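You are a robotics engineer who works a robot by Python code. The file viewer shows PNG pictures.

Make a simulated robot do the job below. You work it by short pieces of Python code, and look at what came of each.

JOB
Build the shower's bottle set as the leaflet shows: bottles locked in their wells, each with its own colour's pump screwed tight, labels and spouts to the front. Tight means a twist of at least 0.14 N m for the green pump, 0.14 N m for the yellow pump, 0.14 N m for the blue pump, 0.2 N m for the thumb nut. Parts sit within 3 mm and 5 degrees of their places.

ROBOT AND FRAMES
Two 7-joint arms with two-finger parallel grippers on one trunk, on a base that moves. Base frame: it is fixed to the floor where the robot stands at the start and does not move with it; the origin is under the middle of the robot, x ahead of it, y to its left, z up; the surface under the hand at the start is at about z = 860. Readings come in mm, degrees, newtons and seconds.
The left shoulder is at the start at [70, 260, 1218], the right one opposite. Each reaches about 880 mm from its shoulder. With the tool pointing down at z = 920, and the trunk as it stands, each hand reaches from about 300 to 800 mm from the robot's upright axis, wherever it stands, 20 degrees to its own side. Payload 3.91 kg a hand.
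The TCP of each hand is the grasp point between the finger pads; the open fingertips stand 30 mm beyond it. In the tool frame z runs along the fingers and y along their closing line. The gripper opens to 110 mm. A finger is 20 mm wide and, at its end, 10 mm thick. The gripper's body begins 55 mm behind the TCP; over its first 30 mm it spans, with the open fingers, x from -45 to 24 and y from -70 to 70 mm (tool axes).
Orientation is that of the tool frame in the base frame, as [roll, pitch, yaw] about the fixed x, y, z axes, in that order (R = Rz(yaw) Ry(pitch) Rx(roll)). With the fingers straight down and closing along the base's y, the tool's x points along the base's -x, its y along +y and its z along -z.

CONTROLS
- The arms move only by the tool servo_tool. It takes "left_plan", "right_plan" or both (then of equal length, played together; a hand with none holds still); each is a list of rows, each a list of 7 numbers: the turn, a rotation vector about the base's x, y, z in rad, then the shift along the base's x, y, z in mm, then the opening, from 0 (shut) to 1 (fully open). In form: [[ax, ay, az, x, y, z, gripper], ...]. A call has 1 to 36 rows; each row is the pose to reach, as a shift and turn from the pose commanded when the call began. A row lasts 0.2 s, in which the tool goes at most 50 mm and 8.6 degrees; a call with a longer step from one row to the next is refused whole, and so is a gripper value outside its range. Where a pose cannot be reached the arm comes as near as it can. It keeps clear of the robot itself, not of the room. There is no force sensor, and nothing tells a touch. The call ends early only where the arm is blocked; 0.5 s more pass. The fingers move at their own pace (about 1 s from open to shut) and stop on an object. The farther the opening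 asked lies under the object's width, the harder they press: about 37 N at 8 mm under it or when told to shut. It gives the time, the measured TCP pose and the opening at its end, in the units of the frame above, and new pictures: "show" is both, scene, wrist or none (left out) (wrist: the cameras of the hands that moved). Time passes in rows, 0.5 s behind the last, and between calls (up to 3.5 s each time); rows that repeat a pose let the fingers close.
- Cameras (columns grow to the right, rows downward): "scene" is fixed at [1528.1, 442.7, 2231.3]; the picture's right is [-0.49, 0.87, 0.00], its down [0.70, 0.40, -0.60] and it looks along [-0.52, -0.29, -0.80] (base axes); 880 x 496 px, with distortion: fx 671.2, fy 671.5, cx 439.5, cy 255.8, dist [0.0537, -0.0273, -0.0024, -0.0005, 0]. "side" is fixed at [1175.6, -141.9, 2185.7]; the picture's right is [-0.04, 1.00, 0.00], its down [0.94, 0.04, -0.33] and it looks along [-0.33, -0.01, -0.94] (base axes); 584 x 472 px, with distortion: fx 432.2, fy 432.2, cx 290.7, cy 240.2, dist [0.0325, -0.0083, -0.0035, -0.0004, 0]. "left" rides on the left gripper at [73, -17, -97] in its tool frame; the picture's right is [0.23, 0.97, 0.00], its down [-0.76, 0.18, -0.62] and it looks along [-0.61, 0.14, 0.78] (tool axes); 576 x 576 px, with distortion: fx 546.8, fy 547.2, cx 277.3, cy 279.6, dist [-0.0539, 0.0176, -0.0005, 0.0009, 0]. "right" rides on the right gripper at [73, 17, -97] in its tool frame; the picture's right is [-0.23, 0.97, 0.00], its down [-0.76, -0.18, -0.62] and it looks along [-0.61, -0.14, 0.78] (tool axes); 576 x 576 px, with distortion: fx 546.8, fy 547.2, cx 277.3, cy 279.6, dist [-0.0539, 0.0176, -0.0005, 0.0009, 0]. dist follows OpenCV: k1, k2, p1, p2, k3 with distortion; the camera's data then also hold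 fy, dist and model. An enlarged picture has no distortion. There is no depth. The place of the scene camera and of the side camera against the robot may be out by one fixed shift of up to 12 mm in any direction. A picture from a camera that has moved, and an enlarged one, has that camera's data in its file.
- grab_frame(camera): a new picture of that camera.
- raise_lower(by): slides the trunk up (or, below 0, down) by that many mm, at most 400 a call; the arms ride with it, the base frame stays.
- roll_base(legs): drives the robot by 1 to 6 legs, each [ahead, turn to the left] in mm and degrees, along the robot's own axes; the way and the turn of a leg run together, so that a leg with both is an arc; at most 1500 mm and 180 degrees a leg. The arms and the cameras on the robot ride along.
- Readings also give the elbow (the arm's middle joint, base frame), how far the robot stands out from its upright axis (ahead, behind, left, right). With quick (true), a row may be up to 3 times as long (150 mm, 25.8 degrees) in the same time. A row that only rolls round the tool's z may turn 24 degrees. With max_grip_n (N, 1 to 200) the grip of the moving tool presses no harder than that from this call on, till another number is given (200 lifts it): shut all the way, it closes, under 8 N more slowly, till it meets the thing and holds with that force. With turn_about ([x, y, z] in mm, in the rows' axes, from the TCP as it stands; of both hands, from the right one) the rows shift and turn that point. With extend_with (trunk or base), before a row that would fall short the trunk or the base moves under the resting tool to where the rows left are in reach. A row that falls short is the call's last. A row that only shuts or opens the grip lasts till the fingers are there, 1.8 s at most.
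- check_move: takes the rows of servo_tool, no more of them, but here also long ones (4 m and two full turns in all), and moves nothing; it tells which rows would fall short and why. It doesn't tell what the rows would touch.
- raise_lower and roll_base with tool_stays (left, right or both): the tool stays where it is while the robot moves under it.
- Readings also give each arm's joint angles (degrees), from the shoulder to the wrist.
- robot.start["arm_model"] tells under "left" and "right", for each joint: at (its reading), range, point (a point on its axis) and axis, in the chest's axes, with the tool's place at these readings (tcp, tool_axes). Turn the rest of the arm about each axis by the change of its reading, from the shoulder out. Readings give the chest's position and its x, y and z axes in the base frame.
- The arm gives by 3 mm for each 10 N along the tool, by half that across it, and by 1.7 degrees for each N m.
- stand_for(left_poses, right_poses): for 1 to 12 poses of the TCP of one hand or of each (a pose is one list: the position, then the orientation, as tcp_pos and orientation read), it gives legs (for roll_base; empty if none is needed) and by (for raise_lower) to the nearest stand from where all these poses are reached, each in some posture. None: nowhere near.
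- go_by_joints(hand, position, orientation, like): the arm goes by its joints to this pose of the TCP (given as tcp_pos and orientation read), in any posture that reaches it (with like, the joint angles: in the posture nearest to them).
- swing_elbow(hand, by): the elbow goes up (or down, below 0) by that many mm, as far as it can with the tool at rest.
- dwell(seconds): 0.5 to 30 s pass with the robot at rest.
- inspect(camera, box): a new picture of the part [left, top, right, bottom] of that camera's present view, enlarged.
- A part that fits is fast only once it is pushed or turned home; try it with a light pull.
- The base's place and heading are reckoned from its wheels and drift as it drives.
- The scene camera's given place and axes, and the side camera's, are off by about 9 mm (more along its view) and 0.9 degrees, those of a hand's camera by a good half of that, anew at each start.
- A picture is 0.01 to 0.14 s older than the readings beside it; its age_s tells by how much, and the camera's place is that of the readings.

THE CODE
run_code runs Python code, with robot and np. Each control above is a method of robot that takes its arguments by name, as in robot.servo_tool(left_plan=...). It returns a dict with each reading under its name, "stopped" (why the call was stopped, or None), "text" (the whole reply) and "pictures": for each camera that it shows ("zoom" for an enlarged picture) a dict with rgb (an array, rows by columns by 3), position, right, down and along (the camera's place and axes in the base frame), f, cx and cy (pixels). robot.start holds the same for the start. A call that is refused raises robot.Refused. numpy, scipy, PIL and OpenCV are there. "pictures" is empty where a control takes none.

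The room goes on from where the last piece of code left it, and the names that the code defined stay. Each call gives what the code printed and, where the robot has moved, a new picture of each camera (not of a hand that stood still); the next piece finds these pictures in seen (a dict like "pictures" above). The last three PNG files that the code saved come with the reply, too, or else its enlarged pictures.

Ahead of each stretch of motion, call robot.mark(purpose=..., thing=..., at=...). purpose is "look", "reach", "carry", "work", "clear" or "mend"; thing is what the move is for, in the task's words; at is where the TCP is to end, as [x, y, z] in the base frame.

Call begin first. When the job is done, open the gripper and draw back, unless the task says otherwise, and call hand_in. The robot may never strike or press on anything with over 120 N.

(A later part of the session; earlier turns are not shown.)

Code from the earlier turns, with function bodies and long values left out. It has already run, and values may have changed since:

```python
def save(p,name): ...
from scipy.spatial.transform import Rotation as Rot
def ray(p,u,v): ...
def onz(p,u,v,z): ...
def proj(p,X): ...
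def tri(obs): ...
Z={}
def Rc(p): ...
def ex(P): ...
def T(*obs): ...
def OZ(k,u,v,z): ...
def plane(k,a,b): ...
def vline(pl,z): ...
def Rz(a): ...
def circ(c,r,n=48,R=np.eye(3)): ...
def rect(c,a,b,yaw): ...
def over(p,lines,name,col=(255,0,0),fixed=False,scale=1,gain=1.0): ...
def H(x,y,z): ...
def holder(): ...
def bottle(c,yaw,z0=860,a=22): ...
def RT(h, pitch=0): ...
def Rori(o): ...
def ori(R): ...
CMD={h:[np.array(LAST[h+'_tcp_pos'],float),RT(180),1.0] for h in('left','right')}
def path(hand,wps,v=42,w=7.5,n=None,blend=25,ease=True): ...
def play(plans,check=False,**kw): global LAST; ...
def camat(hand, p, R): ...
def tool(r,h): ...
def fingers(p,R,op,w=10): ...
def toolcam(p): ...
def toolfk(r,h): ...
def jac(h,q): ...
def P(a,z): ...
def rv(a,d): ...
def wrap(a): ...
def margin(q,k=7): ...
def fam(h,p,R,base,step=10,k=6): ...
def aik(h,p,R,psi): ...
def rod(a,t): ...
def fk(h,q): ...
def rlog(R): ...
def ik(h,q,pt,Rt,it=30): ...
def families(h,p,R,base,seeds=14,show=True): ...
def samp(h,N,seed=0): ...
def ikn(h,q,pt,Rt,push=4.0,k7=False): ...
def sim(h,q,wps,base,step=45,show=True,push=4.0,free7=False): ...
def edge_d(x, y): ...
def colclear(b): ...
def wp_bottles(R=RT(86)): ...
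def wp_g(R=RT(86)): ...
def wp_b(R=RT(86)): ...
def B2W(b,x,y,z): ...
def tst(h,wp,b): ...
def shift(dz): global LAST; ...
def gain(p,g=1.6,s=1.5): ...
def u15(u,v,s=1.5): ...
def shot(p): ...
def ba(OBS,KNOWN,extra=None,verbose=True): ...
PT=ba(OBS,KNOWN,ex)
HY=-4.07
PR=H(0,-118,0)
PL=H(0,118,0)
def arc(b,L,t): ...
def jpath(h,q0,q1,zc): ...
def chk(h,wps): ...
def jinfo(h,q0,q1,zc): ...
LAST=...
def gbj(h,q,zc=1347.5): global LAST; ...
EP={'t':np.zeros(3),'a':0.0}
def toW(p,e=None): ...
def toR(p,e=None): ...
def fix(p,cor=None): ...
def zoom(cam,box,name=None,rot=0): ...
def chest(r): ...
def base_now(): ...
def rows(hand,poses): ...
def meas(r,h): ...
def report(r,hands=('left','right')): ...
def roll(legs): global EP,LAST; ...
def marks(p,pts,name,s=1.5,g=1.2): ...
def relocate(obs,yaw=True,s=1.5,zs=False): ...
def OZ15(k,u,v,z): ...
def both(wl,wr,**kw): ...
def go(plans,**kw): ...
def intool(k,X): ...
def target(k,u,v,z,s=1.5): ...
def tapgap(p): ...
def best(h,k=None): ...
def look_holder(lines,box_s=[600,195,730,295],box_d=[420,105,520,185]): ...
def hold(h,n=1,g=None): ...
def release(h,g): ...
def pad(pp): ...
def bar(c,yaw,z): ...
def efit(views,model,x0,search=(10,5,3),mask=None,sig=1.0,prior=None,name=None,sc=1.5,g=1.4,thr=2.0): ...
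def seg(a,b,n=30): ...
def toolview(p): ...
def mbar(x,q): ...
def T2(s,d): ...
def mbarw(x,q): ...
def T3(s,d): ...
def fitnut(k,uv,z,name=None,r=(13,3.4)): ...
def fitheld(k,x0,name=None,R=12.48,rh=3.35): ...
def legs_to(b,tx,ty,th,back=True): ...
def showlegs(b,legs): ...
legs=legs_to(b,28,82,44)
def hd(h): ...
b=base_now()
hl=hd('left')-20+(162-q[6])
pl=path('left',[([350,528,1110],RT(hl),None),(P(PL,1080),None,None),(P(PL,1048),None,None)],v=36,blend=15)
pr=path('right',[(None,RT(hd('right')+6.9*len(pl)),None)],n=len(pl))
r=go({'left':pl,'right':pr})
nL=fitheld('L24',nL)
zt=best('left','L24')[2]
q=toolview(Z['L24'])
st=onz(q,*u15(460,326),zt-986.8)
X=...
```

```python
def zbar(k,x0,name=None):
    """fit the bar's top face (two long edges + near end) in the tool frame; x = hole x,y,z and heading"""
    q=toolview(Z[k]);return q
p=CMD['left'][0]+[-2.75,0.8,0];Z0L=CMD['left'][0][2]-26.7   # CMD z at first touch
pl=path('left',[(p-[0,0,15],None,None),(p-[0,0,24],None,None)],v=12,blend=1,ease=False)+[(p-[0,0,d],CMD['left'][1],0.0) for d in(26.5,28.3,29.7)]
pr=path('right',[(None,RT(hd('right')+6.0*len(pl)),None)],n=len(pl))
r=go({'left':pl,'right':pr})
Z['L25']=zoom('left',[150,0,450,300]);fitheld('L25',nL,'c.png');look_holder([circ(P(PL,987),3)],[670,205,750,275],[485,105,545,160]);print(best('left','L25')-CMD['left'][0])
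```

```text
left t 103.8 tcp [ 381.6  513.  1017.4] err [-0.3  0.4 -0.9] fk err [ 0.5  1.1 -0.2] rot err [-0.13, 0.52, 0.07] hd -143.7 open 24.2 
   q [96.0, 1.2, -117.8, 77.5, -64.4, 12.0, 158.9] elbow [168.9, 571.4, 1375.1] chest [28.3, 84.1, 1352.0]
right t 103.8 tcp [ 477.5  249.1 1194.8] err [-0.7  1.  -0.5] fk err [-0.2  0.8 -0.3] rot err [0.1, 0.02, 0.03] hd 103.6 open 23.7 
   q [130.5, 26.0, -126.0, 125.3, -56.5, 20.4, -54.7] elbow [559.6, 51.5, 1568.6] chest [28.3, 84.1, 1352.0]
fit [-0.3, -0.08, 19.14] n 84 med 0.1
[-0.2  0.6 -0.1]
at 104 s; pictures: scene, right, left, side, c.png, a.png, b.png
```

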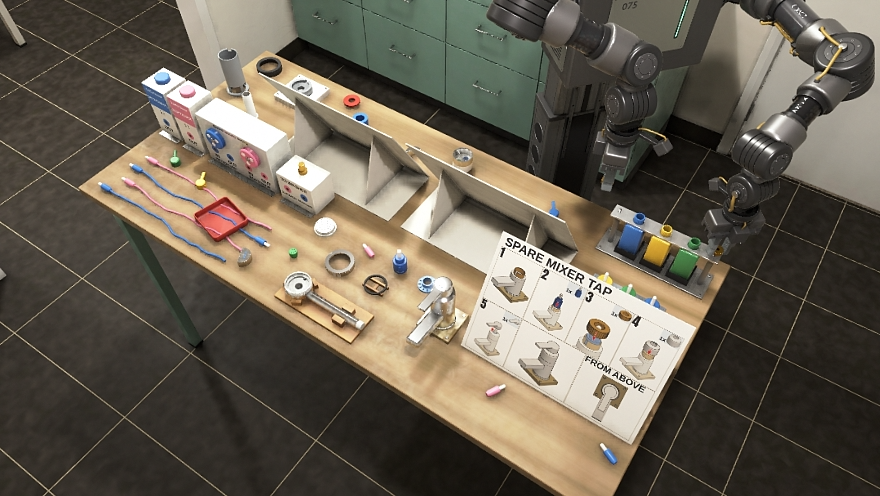

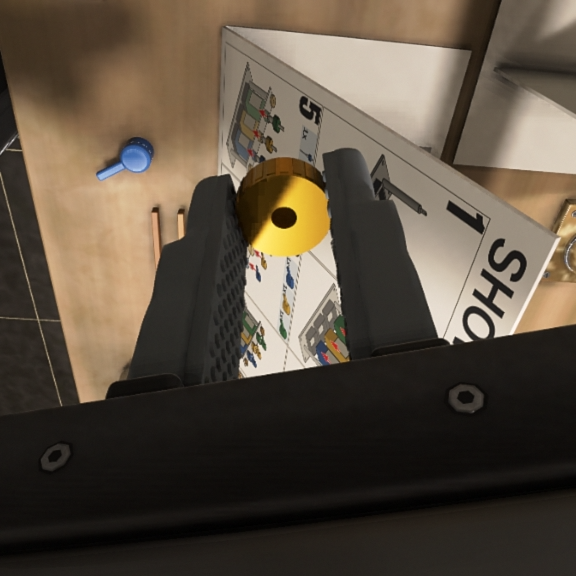

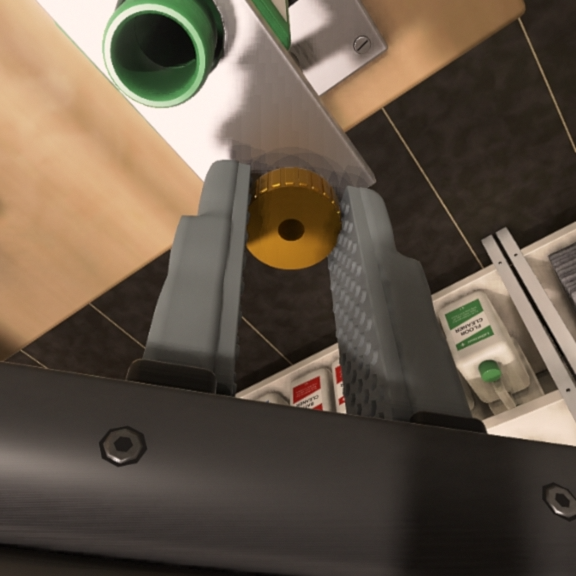

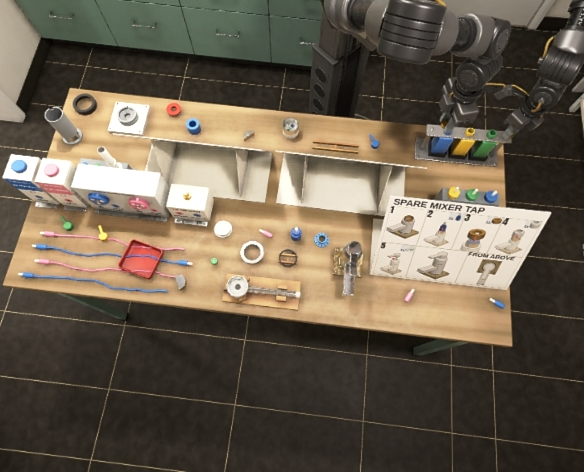

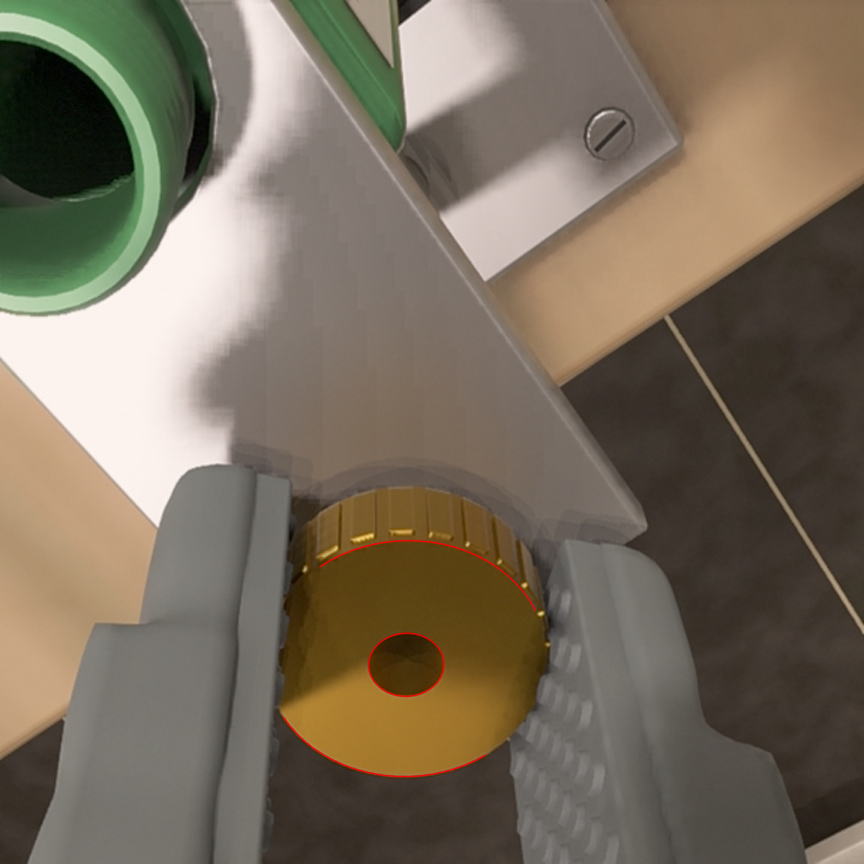

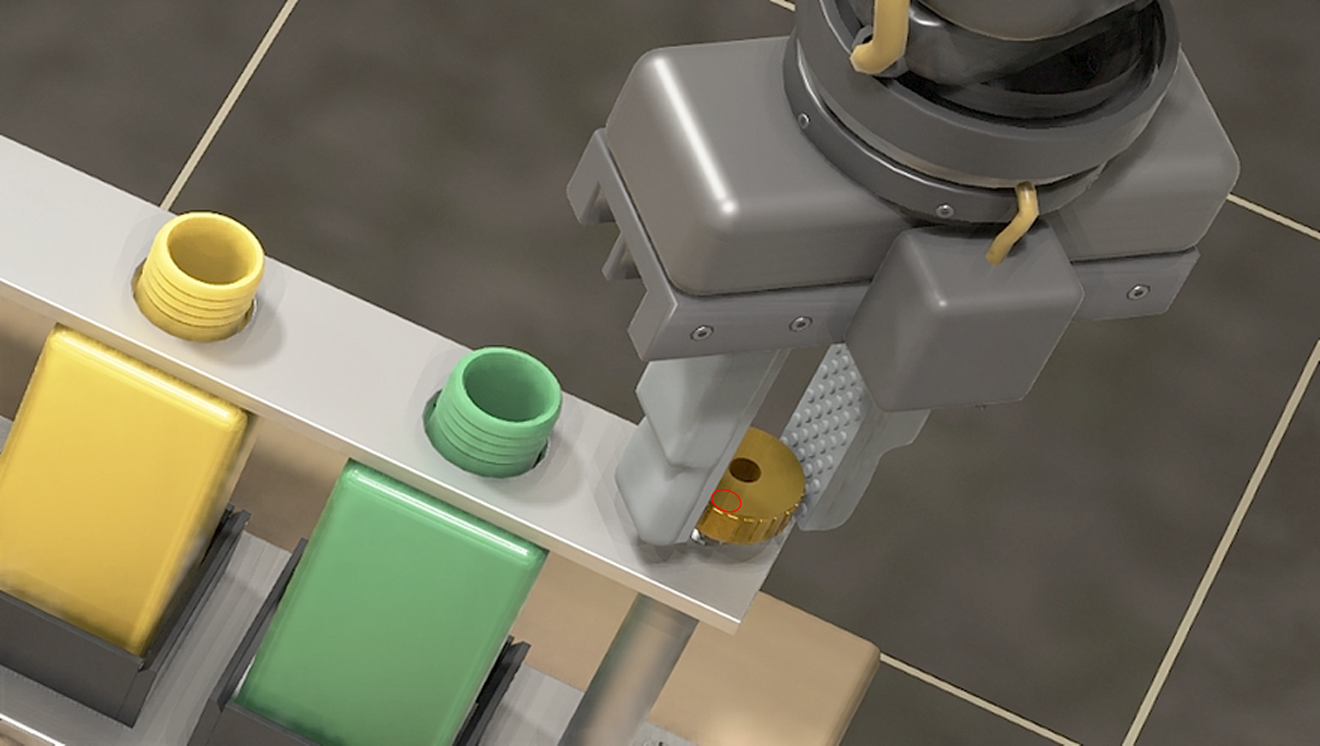

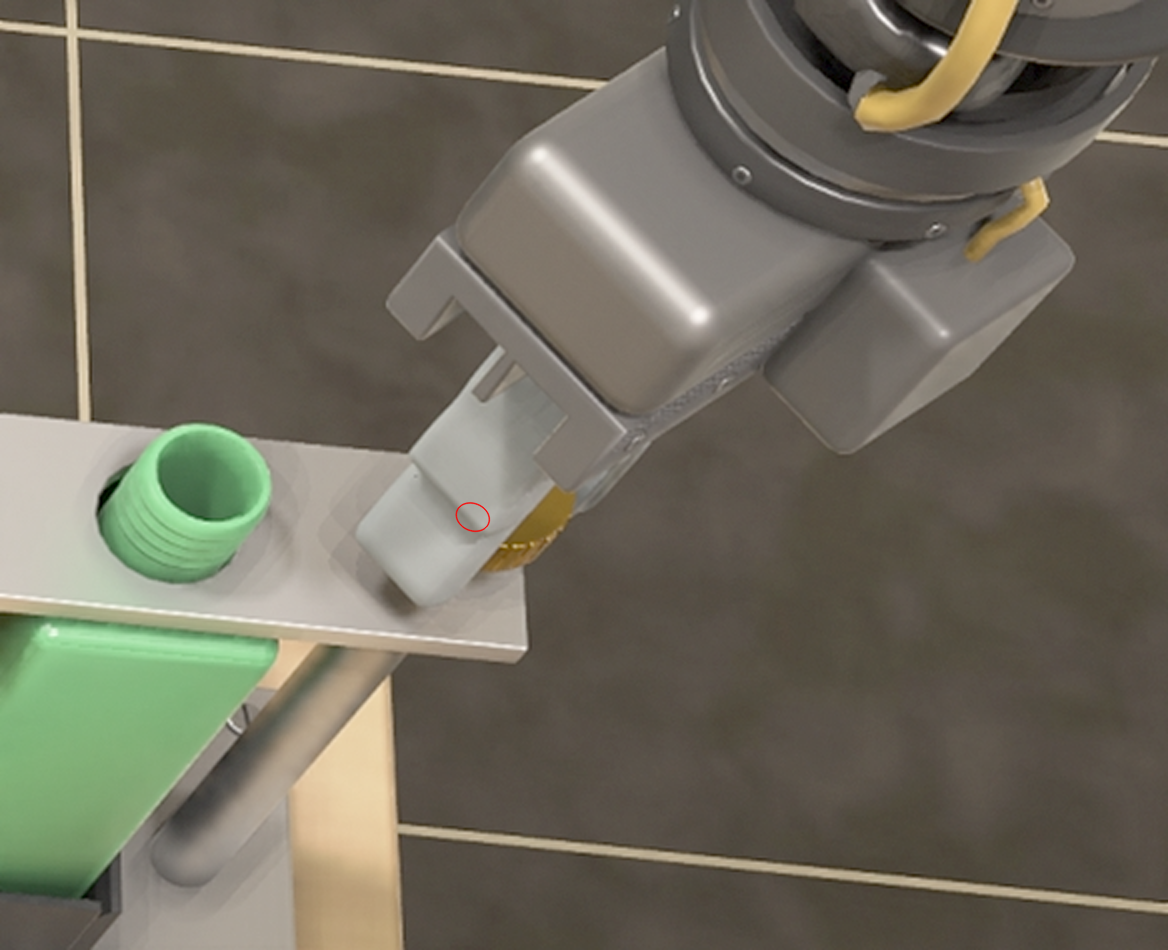

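```python
def onaxis(k,u,v,xy):
    o,d=ray(fix(Z[k]),u,v);t=((np.array(xy[:2])-o[:2])@d[:2])/(d[:2]@d[:2]);X=o+t*d;return X,np.linalg.norm(X[:2]-xy[:2])
print(onaxis('Sx',*u15(744,470),PT['postL']))
Z['L26']=zoom('left',[0,0,576,576])
def holder_in_tool(k,h,side,x0=None,name=None,necks=None):
    """holder pose in the tool frame from the bar's edges and neck rims. x: post x,y, bar-top z, heading"""
    q=toolview(Z[k]);p,R=CMD[h][:2]
    post=PL if side>0 else PR;o=R.T@(P(post,975.6)-p);ax=R.T@Rz(HY)@[0,1,0]
    def m(x,q):
        a=np.radians(x[3]);ey=np.array([np.cos(a),np.sin(a),0]);ex=np.array([-np.sin(a),np.cos(a),0]);c=np.array(x[:3])
        return [seg(c+s*19.9*ex+side*12*ey,c+s*19.9*ex-side*60*ey,40) for s in(-1,1)]+[seg(c-18*ex+side*15*ey,c+18*ex+side*15*ey)]
    return q,m,[*o,np.degrees(np.arctan2(ax[1],ax[0]))]
q=toolview(Z['L26'])
xn=efit([q],lambda x,q:[circ(x[:3],9.5,72)],[*onz(q,157,55,27)],search=(8,4,2),name='a.png')
p=CMD['left'][0];pl=[(p-[0,0,d],CMD['left'][1],0.0) for d in(1.5,3,4)]
pr=path('right',[(None,RT(hd('right')+22),None)],n=3)
r=go({'left':pl,'right':pr})
Z['L27']=zoom('left',[0,0,576,576]);q=toolview(Z['L27'])
xn2=efit([q],lambda x,q:[circ(x[:3],9.5,72)],xn-[0,0,3],search=(8,4,2),name='a.png');Z['L28']=zoom('left',[190,120,390,320]);fitheld('L28',nL)
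Z['Sx']=zoom('scene',[670,205,750,275]);save(gain(Z['Sx'],1.4),'b.png')
```

```text
(array([384.7, 512.1, 997.9]), np.float64(0.0352201994849207))
fit [32.99, -38.41, 23.85] n 73 med 0.09
left t 104.7 tcp [ 380.8  510.9 1014.3] err [-1.2 -1.7  0. ] fk err [ 2.  -0.8  1. ] rot err [-0.13, 0.52, 0.07] hd -143.7 open 24.2 
   q [95.6, 1.0, -117.9, 77.2, -64.2, 11.8, 158.7] elbow [167.7, 571.0, 1375.7] chest [29.0, 83.5, 1352.6]
right t 104.7 tcp [ 477.6  248.7 1195.5] err [-0.6  0.6  0.2] fk err [1.  0.3 1.5] rot err [0.16, 0.12, 0.03] hd 125.6 open 23.7 
   q [131.2, 25.7, -127.0, 125.2, -55.5, 20.7, -76.8] elbow [557.1, 49.9, 1569.4] chest [29.0, 83.5, 1352.6]
fit [32.61, -38.16, 20.16] n 73 med 0.08
fit [-0.19, -0.06, 19.29] n 84 med 0.16
at 105 s; pictures: scene, right, left, side, a.png, b.png
```

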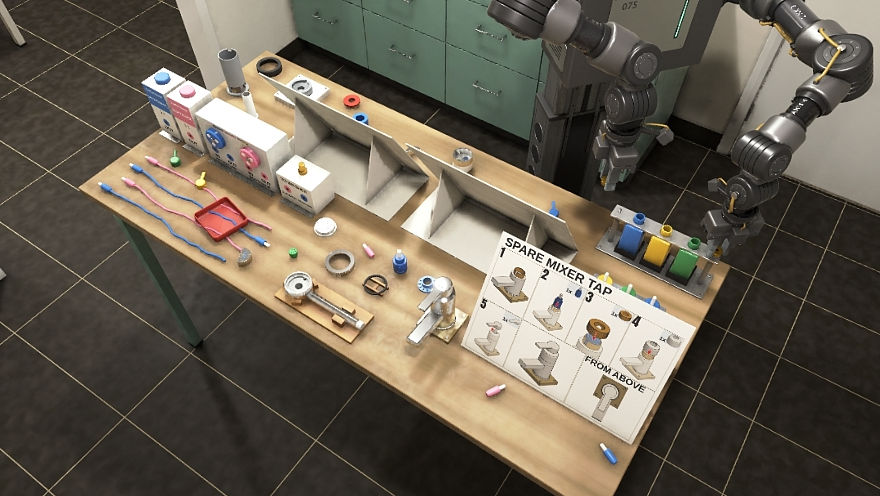

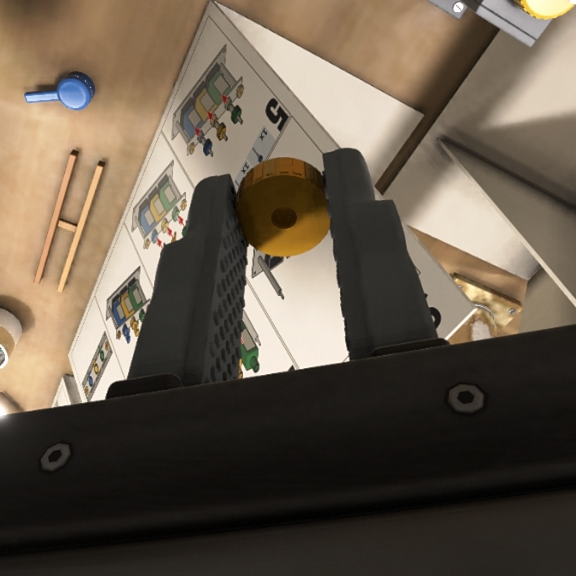

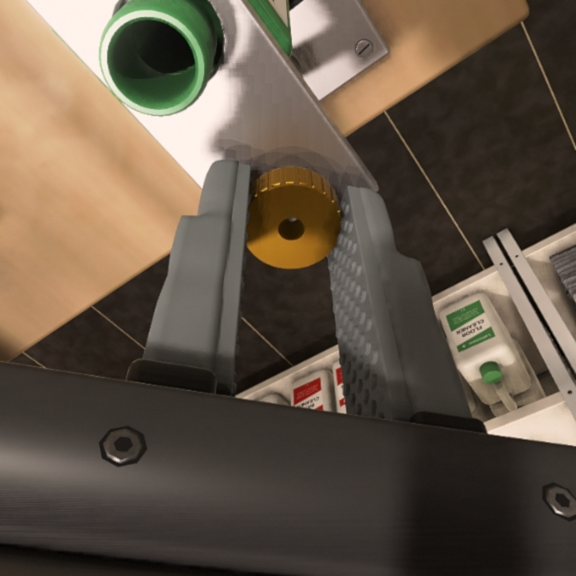

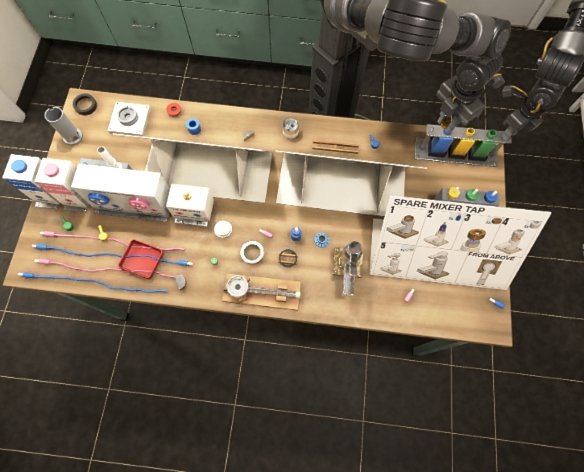

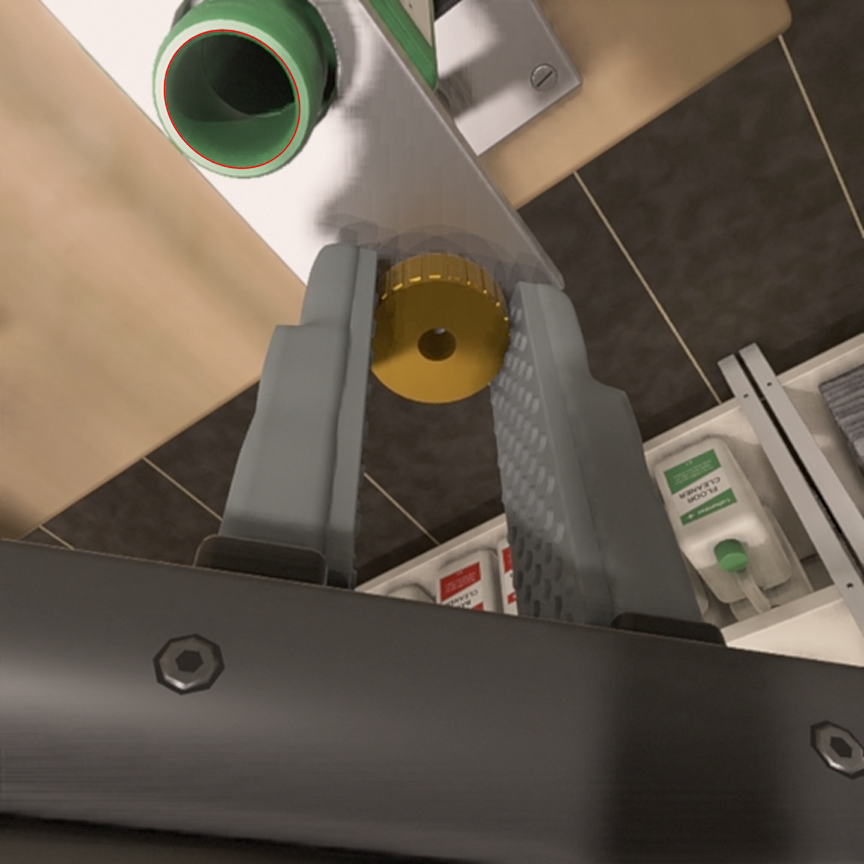

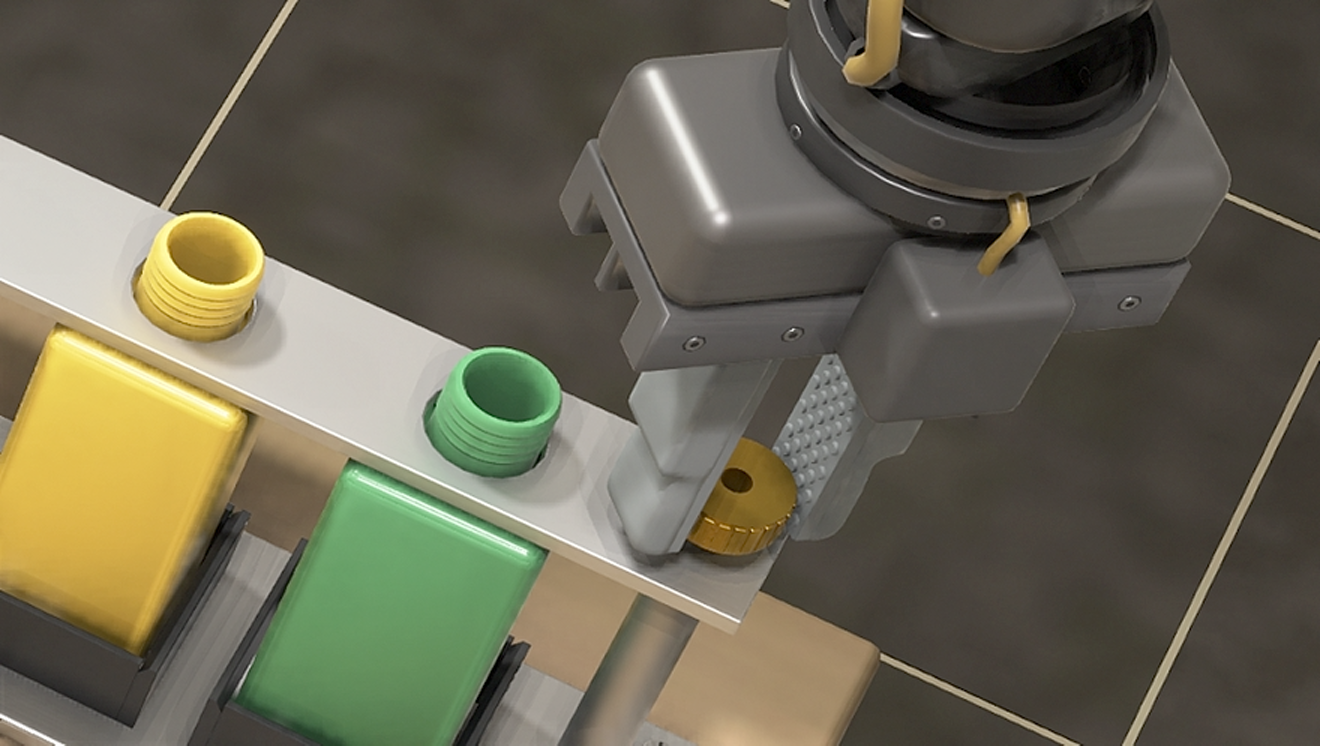

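```python
def neckfit(h,x0,name=None):
    Z['Nx']=zoom(h,[0,0,576,576]);return efit([toolview(Z['Nx'])],lambda x,q:[circ(x[:3],9.5,72)],x0,search=(8,4,2),name=name)
p=CMD['left'][0];pl=[(p-[0,0,d],CMD['left'][1],0.0) for d in(1.4,2.6,3.5)]
pr=path('right',[(None,RT(hd('right')+22),None)],n=3)
r=go({'left':pl,'right':pr})
xn3=neckfit('left',xn2-[0,0,2]);Z['L29']=zoom('left',[190,120,390,320]);fitheld('L29',nL,'a.png')
Z['Sx']=zoom('scene',[670,205,750,275]);save(gain(Z['Sx'],1.4),'b.png')
```

```text
left t 105.8 tcp [ 380.7  510.9 1014.3] err [-1.3 -1.7  3.5] fk err [ 0.5 -0.1  3.5] rot err [-0.08, 0.44, 0.17] hd -143.6 open 24.2 
   q [95.4, 1.0, -117.9, 77.0, -64.2, 11.7, 158.6] elbow [167.7, 571.0, 1375.7] chest [27.4, 83.5, 1352.6]
right t 105.8 tcp [ 476.2  248.2 1195.9] err [-2.   0.1  0.6] fk err [-1.4  0.7  0.4] rot err [0.19, 0.12, -0.17] hd 147.4 open 23.7 
   q [129.4, 26.6, -124.3, 125.2, -58.1, 20.3, -98.6] elbow [563.8, 46.8, 1562.2] chest [27.4, 83.5, 1352.6]
fit [32.64, -38.12, 20.11] n 73 med 0.09
fit [-0.24, -0.04, 19.35] n 84 med 0.16
at 106 s; pictures: scene, right, side, a.png, b.png
```

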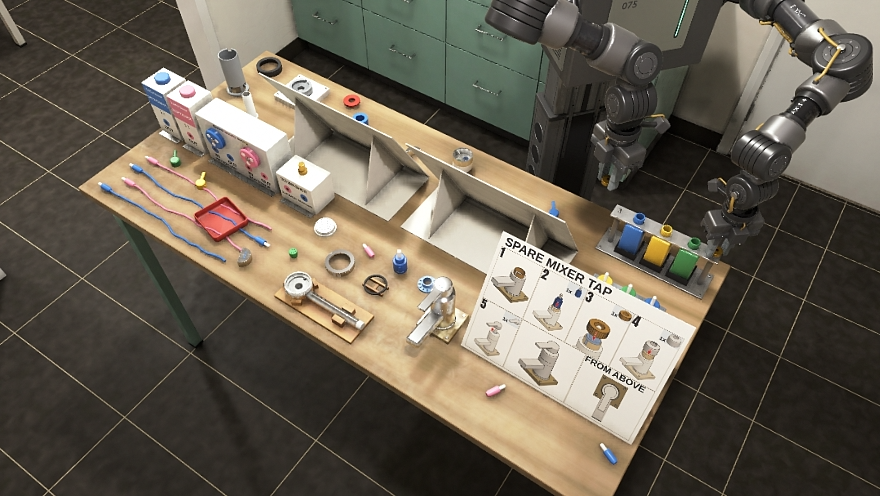

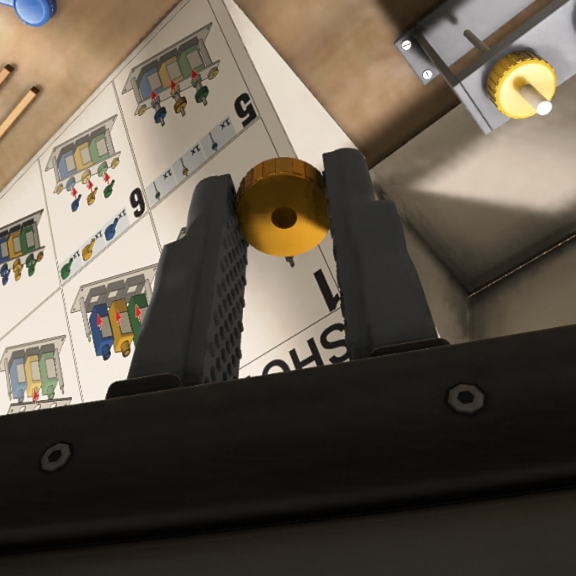

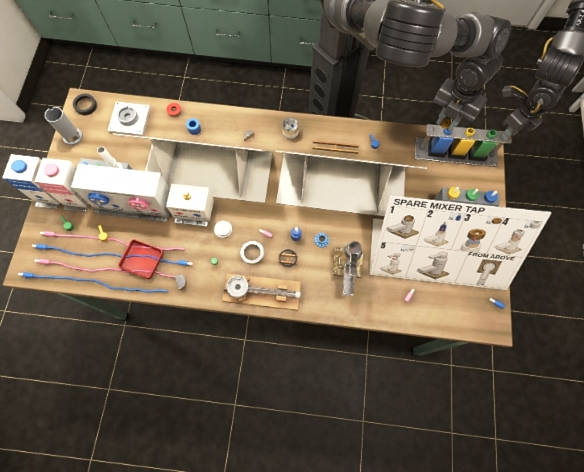

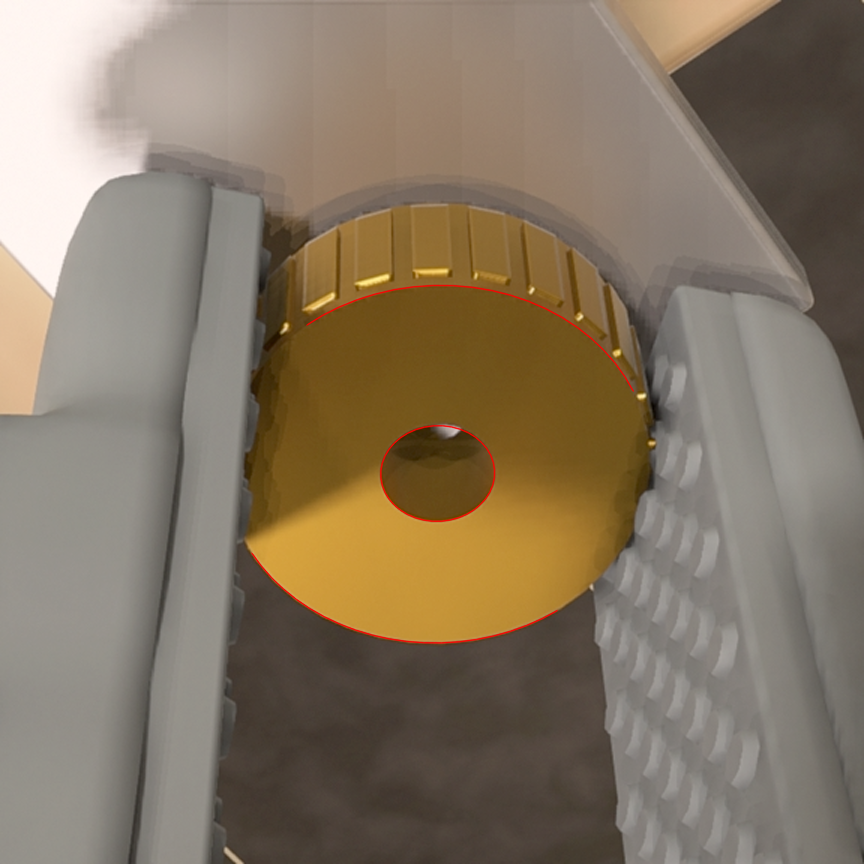

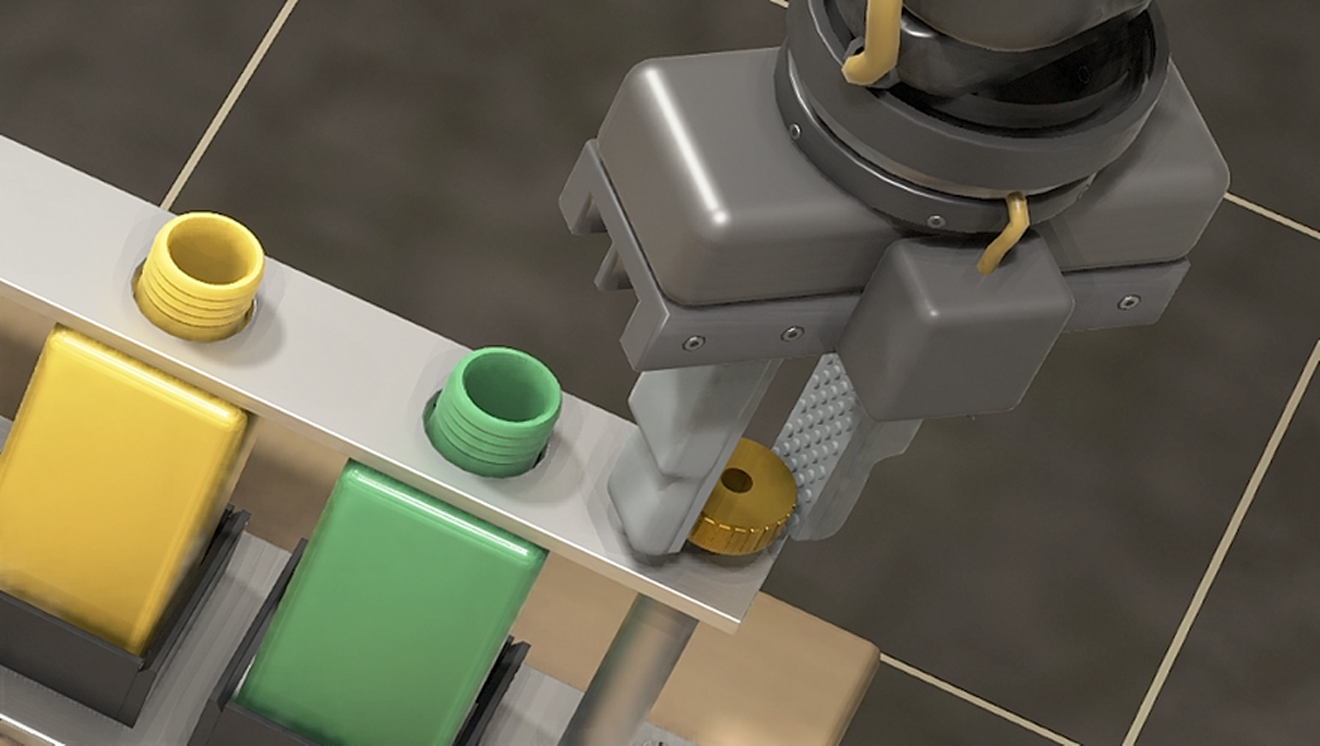

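```python
def spin(h,deg,dz=0.0,g=None,step=23.0):
    p,R,g0=CMD[h];n=int(np.ceil(abs(deg)/step+0.9));w=np.ones(n)
    if n>2: w[0]=w[-1]=0.55
    u=np.cumsum(w)/w.sum()
    return [(p+[0,0,dz*a],Rz(deg*a)@R,g0 if g is None else g) for a in u]
robot.mark(purpose='work',thing='screw the left thumb nut tight',at=[float(PL[0]),float(PL[1]),1010])
pl=spin('left',-318);pr=[(CMD['right'][0].copy(),Rz(45*min(1,(i+1)/8))@CMD['right'][1],0.0) for i in range(len(pl))]
print(len(pl))
r=go({'left':pl,'right':pr})
Z['Nx']=zoom('left',[0,0,576,576],'c.png');Z['L30']=zoom('left',[190,120,390,320]);fitheld('L30',nL,'a.png')
Z['Sx']=zoom('scene',[670,205,750,275]);save(gain(Z['Sx'],1.4),'b.png')
```

```text
15
NOT RUN: left hand would fall short: row 9, 10, 11, 12, 13, 14, 15 (row 9: joint 5, 7 at its end (1 is at the shoulder); short by 1.0 mm and 143.0 degrees; another posture of the arm reaches the last pose; with extend_with the robot looks for a place from which the rows are in reach)
fit [-0.25, -0.04, 19.36] n 84 med 0.16
at 106 s; pictures: scene, side, c.png, a.png, b.png
```

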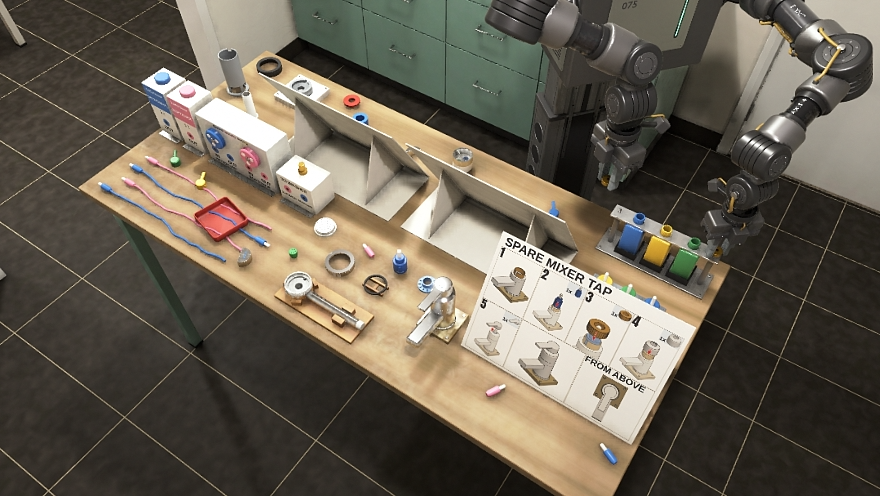

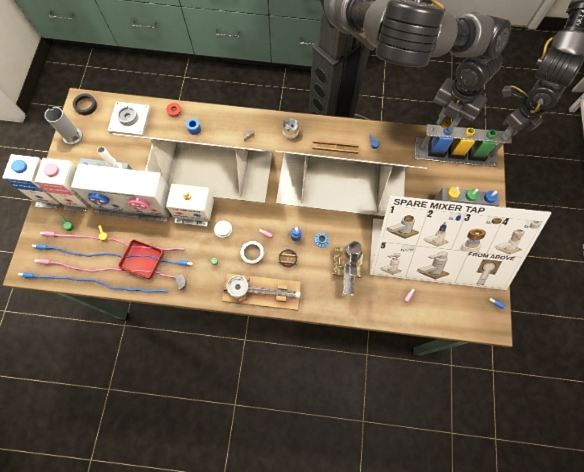

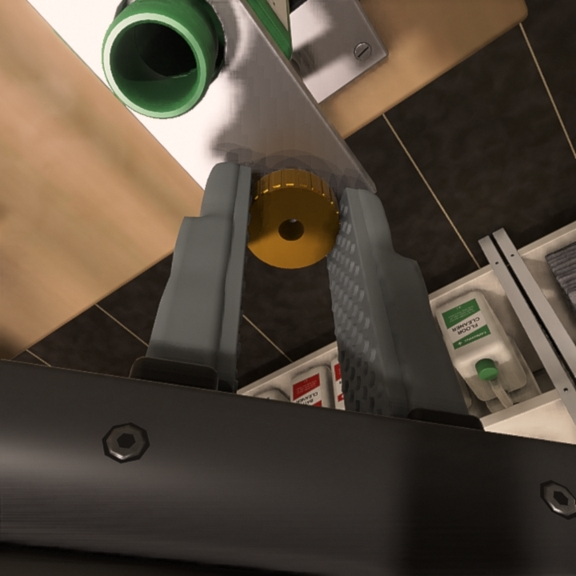

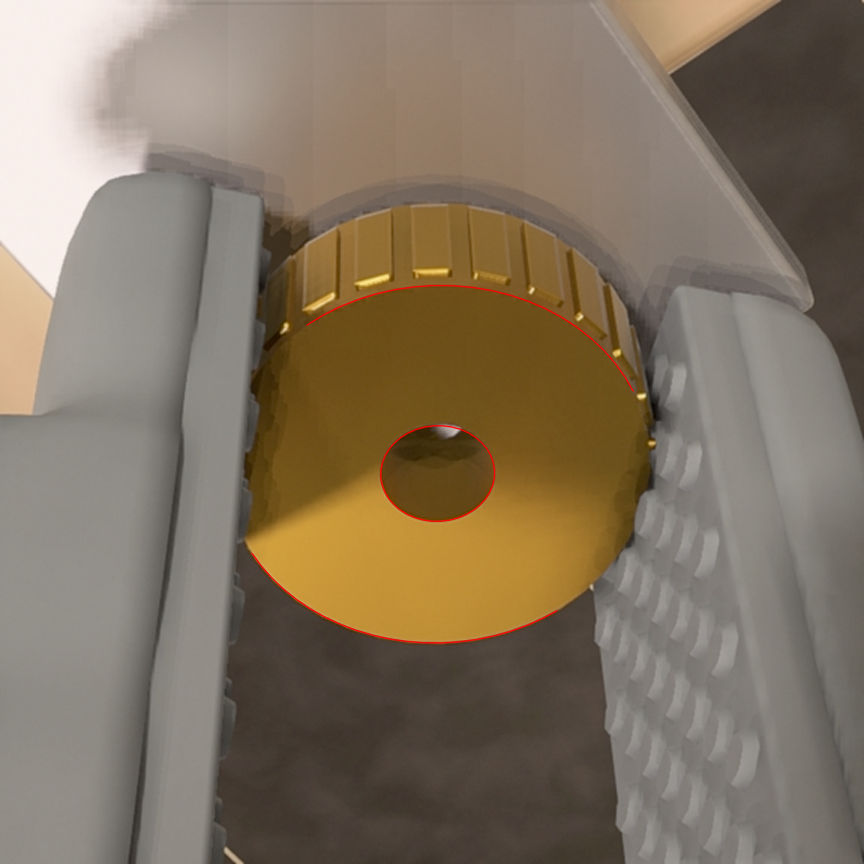

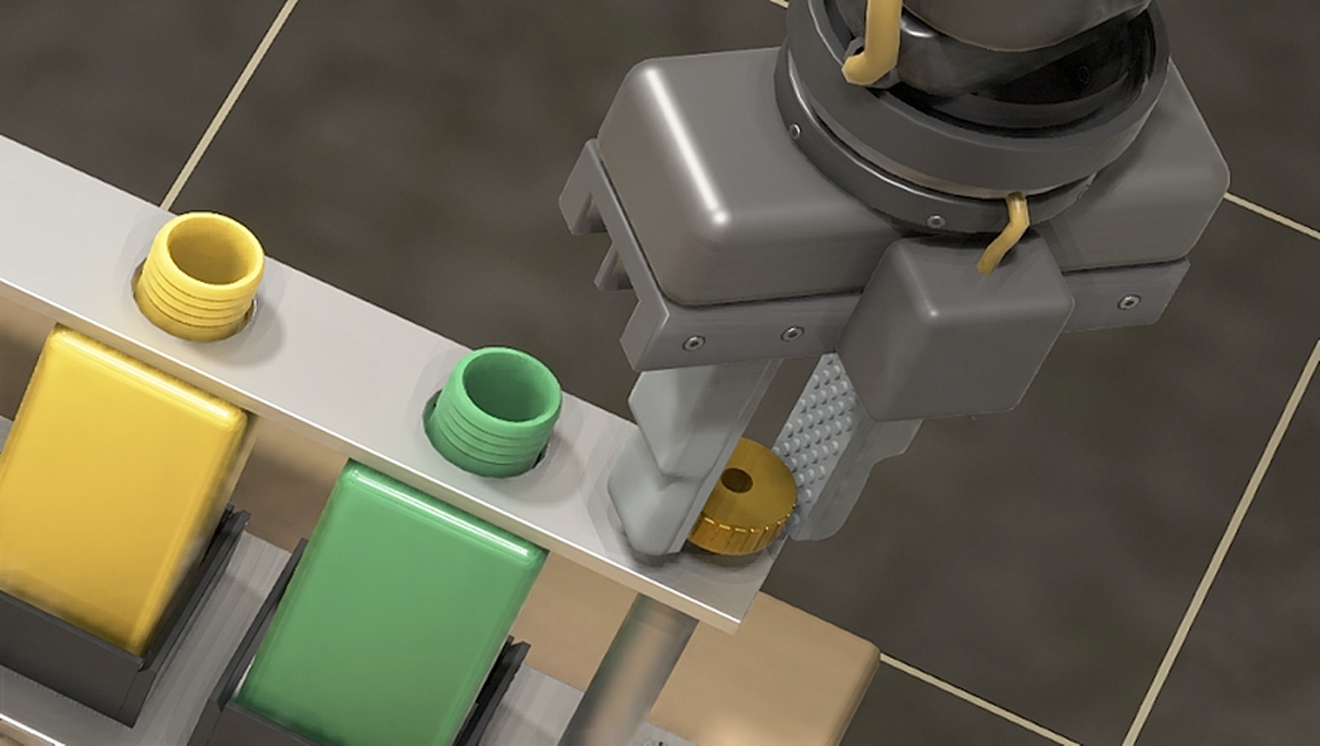

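```python
def rows(hand,poses):
    p0,R0,_=CMD[hand];A=Rz(-EP['a']);out=[];prev=np.zeros(3)
    for p,R,g in poses:
        v=Rot.from_matrix(R@R0.T).as_rotvec();n=np.linalg.norm(v)
        if n>1e-6: v=min((v,v-2*np.pi*v/n),key=lambda c:np.linalg.norm(c-prev))
        prev=v;out.append([float(x) for x in list(A@v)+list(A@(p-p0))+[min(1,max(0,g))]])
    return out
r=go({'left':pl,'right':pr})
Z['Nx']=zoom('left',[0,0,576,576],'c.png');Z['L30']=zoom('left',[190,120,390,320]);fitheld('L30',nL,'a.png')
Z['Sx']=zoom('scene',[670,205,750,275]);save(gain(Z['Sx'],1.4),'b.png')
```

```text
left t 109.3 tcp [ 382.4  511.8 1012.5] err [ 0.5 -0.8  1.7] fk err [ 0.1 -0.7  2.2] rot err [-0.43, -0.11, -0.13] hd -101.9 open 24.2 
   q [103.0, -2.7, -132.8, 81.3, -48.1, 19.1, -150.6] elbow [178.5, 552.0, 1413.7] chest [27.3, 82.4, 1347.6]
right t 109.3 tcp [ 477.8  247.3 1195.4] err [-0.4 -0.8  0.1] fk err [-0.9 -1.2 -0.1] rot err [0.17, 0.14, 0.23] hd -167.2 open 23.7 
   q [130.5, 26.5, -125.0, 125.1, -57.5, 21.2, -144.1] elbow [559.2, 48.3, 1562.9] chest [27.3, 82.4, 1347.6]
fit [-0.27, -0.03, 18.97] n 84 med 0.17
at 109 s; pictures: scene, right, left, side, c.png, a.png, b.png
```

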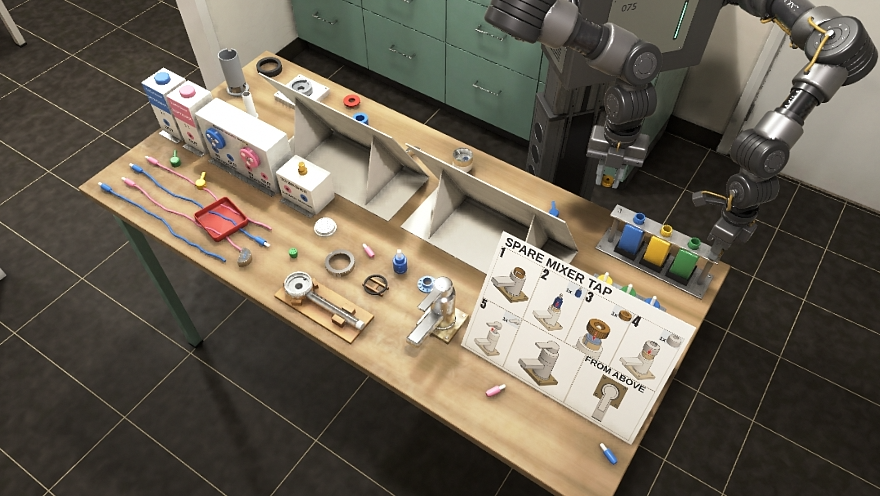

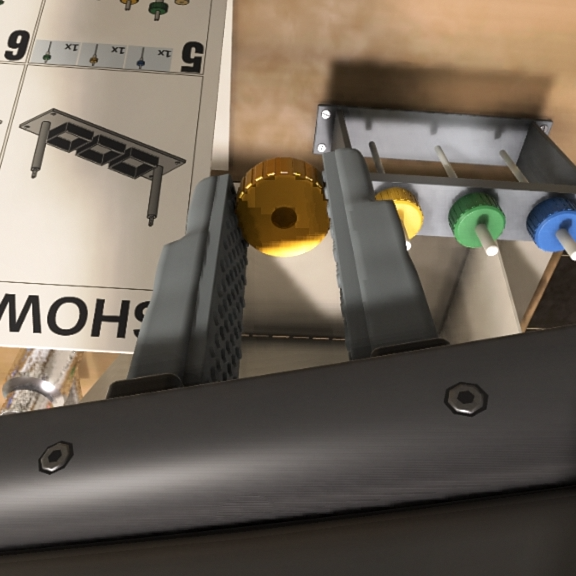

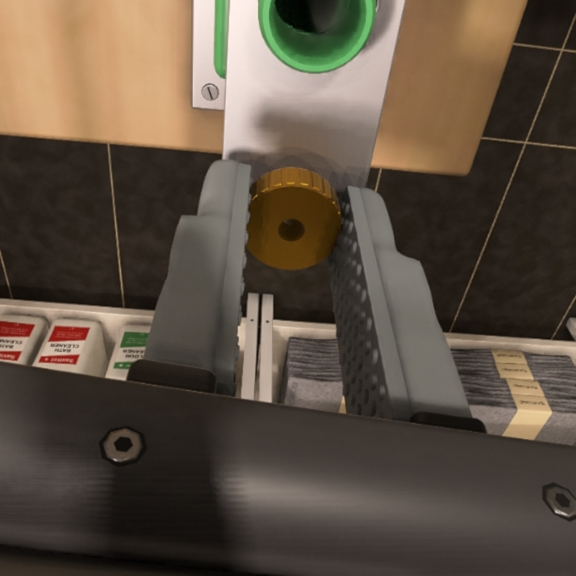

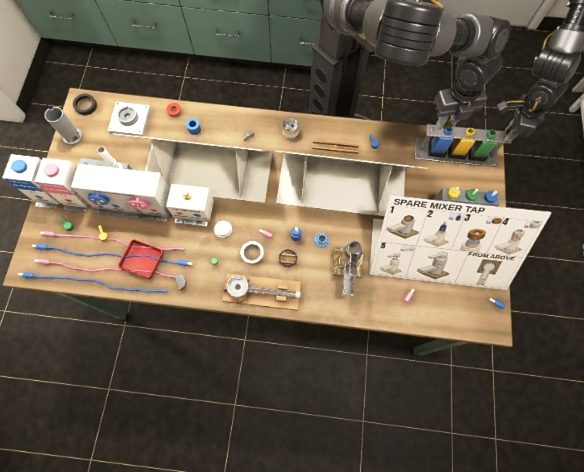

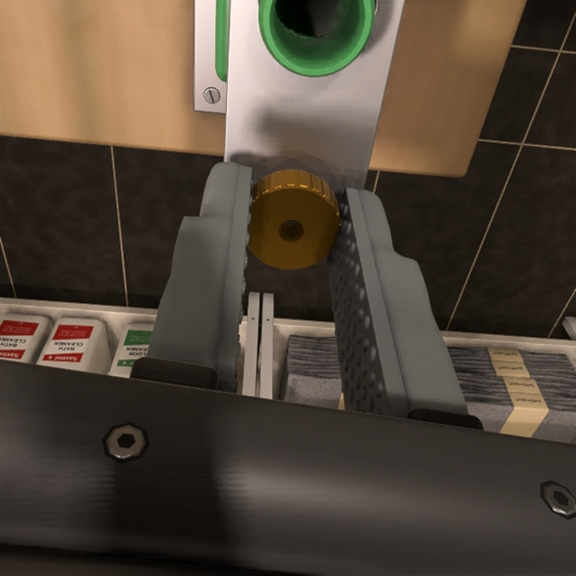

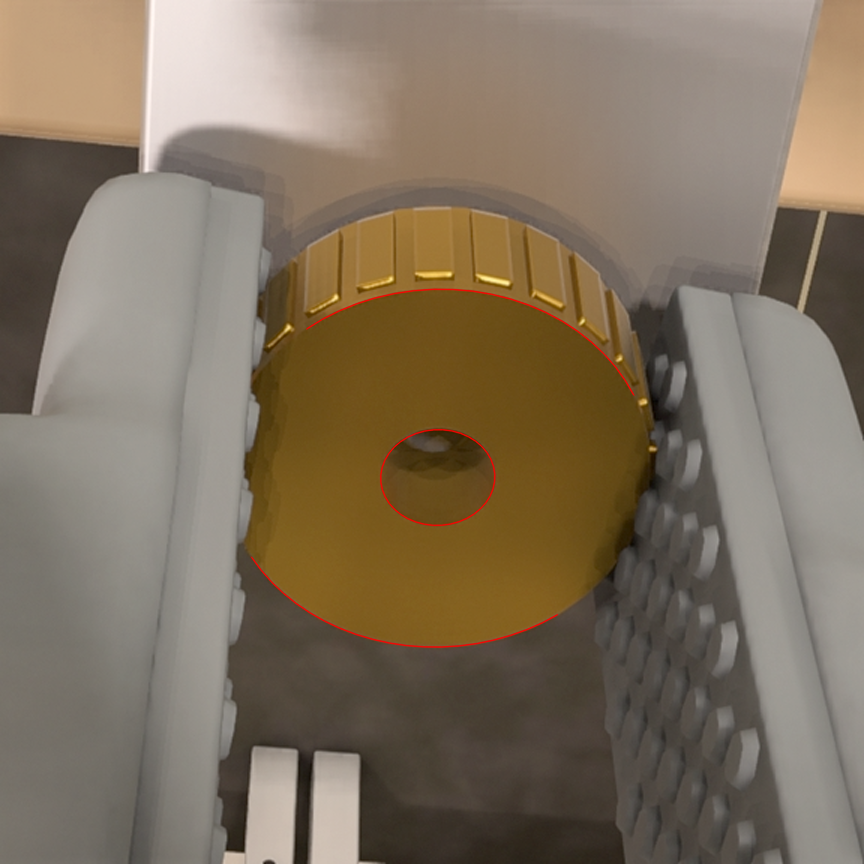

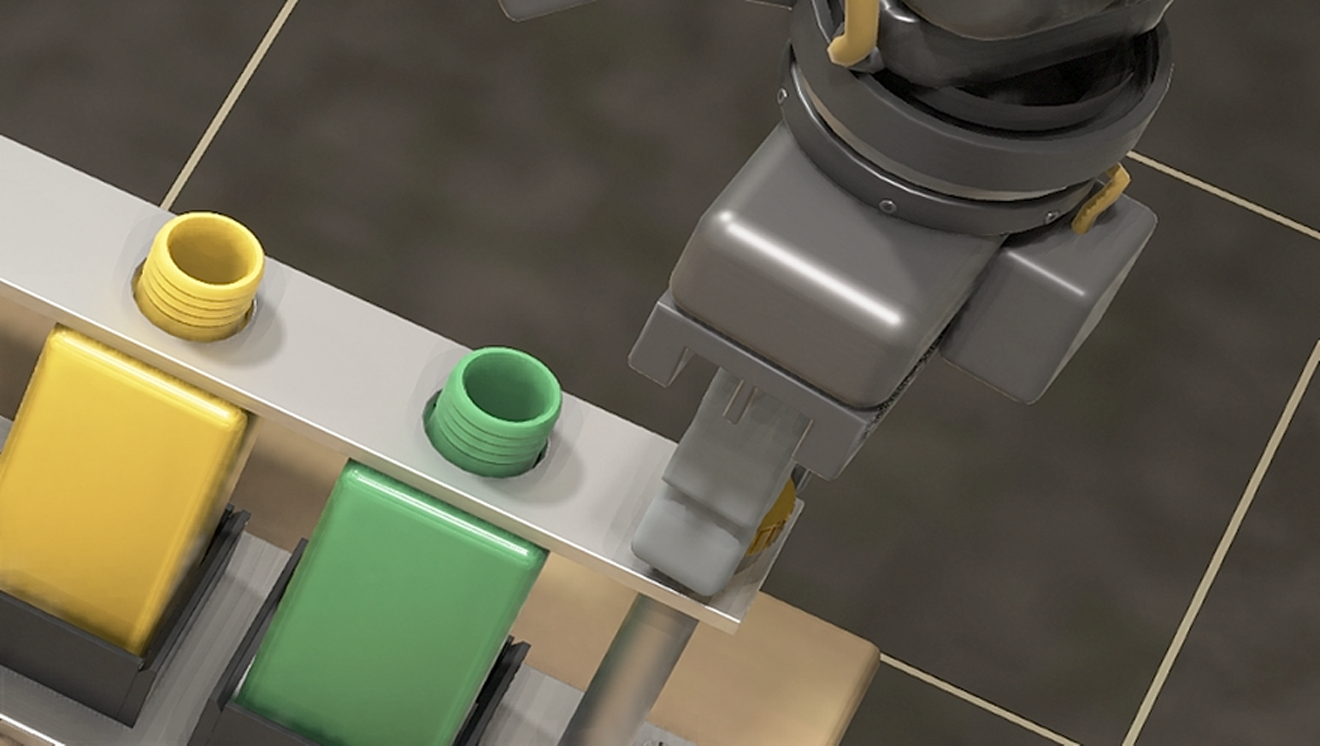

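```python
def restroke(h,back,fwd,gopen,dz=0.0):
    c=[CMD[h][0].copy(),CMD[h][1].copy(),CMD[h][2]];out=[(c[0],c[1],gopen)];CMD[h][2]=gopen
    out+=spin(h,back);CMD[h]=[out[-1][0],out[-1][1],gopen]
    if dz: out.append((out[-1][0]+[0,0,dz],out[-1][1],gopen))
    out.append((out[-1][0],out[-1][1],0.0));CMD[h]=[out[-1][0],out[-1][1],0.0]
    out+=spin(h,-fwd);CMD[h]=c;return out
xn4=efit([toolview(Z['Nx'])],lambda x,q:[circ(x[:3],9.5,72)],[*onz(toolview(Z['Nx']),318,20,19)],search=(8,4,2))
pl=restroke('left',312,316,0.31);print(len(pl))
r=go({'left':pl},max_grip_n=12)
xn5=neckfit('left',xn4);Z['L31']=zoom('left',[190,120,390,320]);fitheld('L31',nL-[0,0,1],'a.png')
```

```text
fit [49.86, -7.21, 18.57] n 44 med 0.09
32
left t 118.1 tcp [ 382.4  512.3 1009.5] err [ 0.5 -0.3 -1.3] fk err [ 0.4 -0.7 -1.9] rot err [-0.39, 0.11, 0.17] hd -105.6 open 24.1 
   q [101.9, -2.7, -132.3, 80.6, -48.9, 18.6, -155.0] elbow [180.4, 552.8, 1411.4] chest [28.3, 83.2, 1350.4]
fit [46.84, -8.29, 21.41] n 50 med 0.72
fit [0.12, -0.02, 16.7] n 84 med 0.21
at 118 s; pictures: scene, left, side, a.png
```

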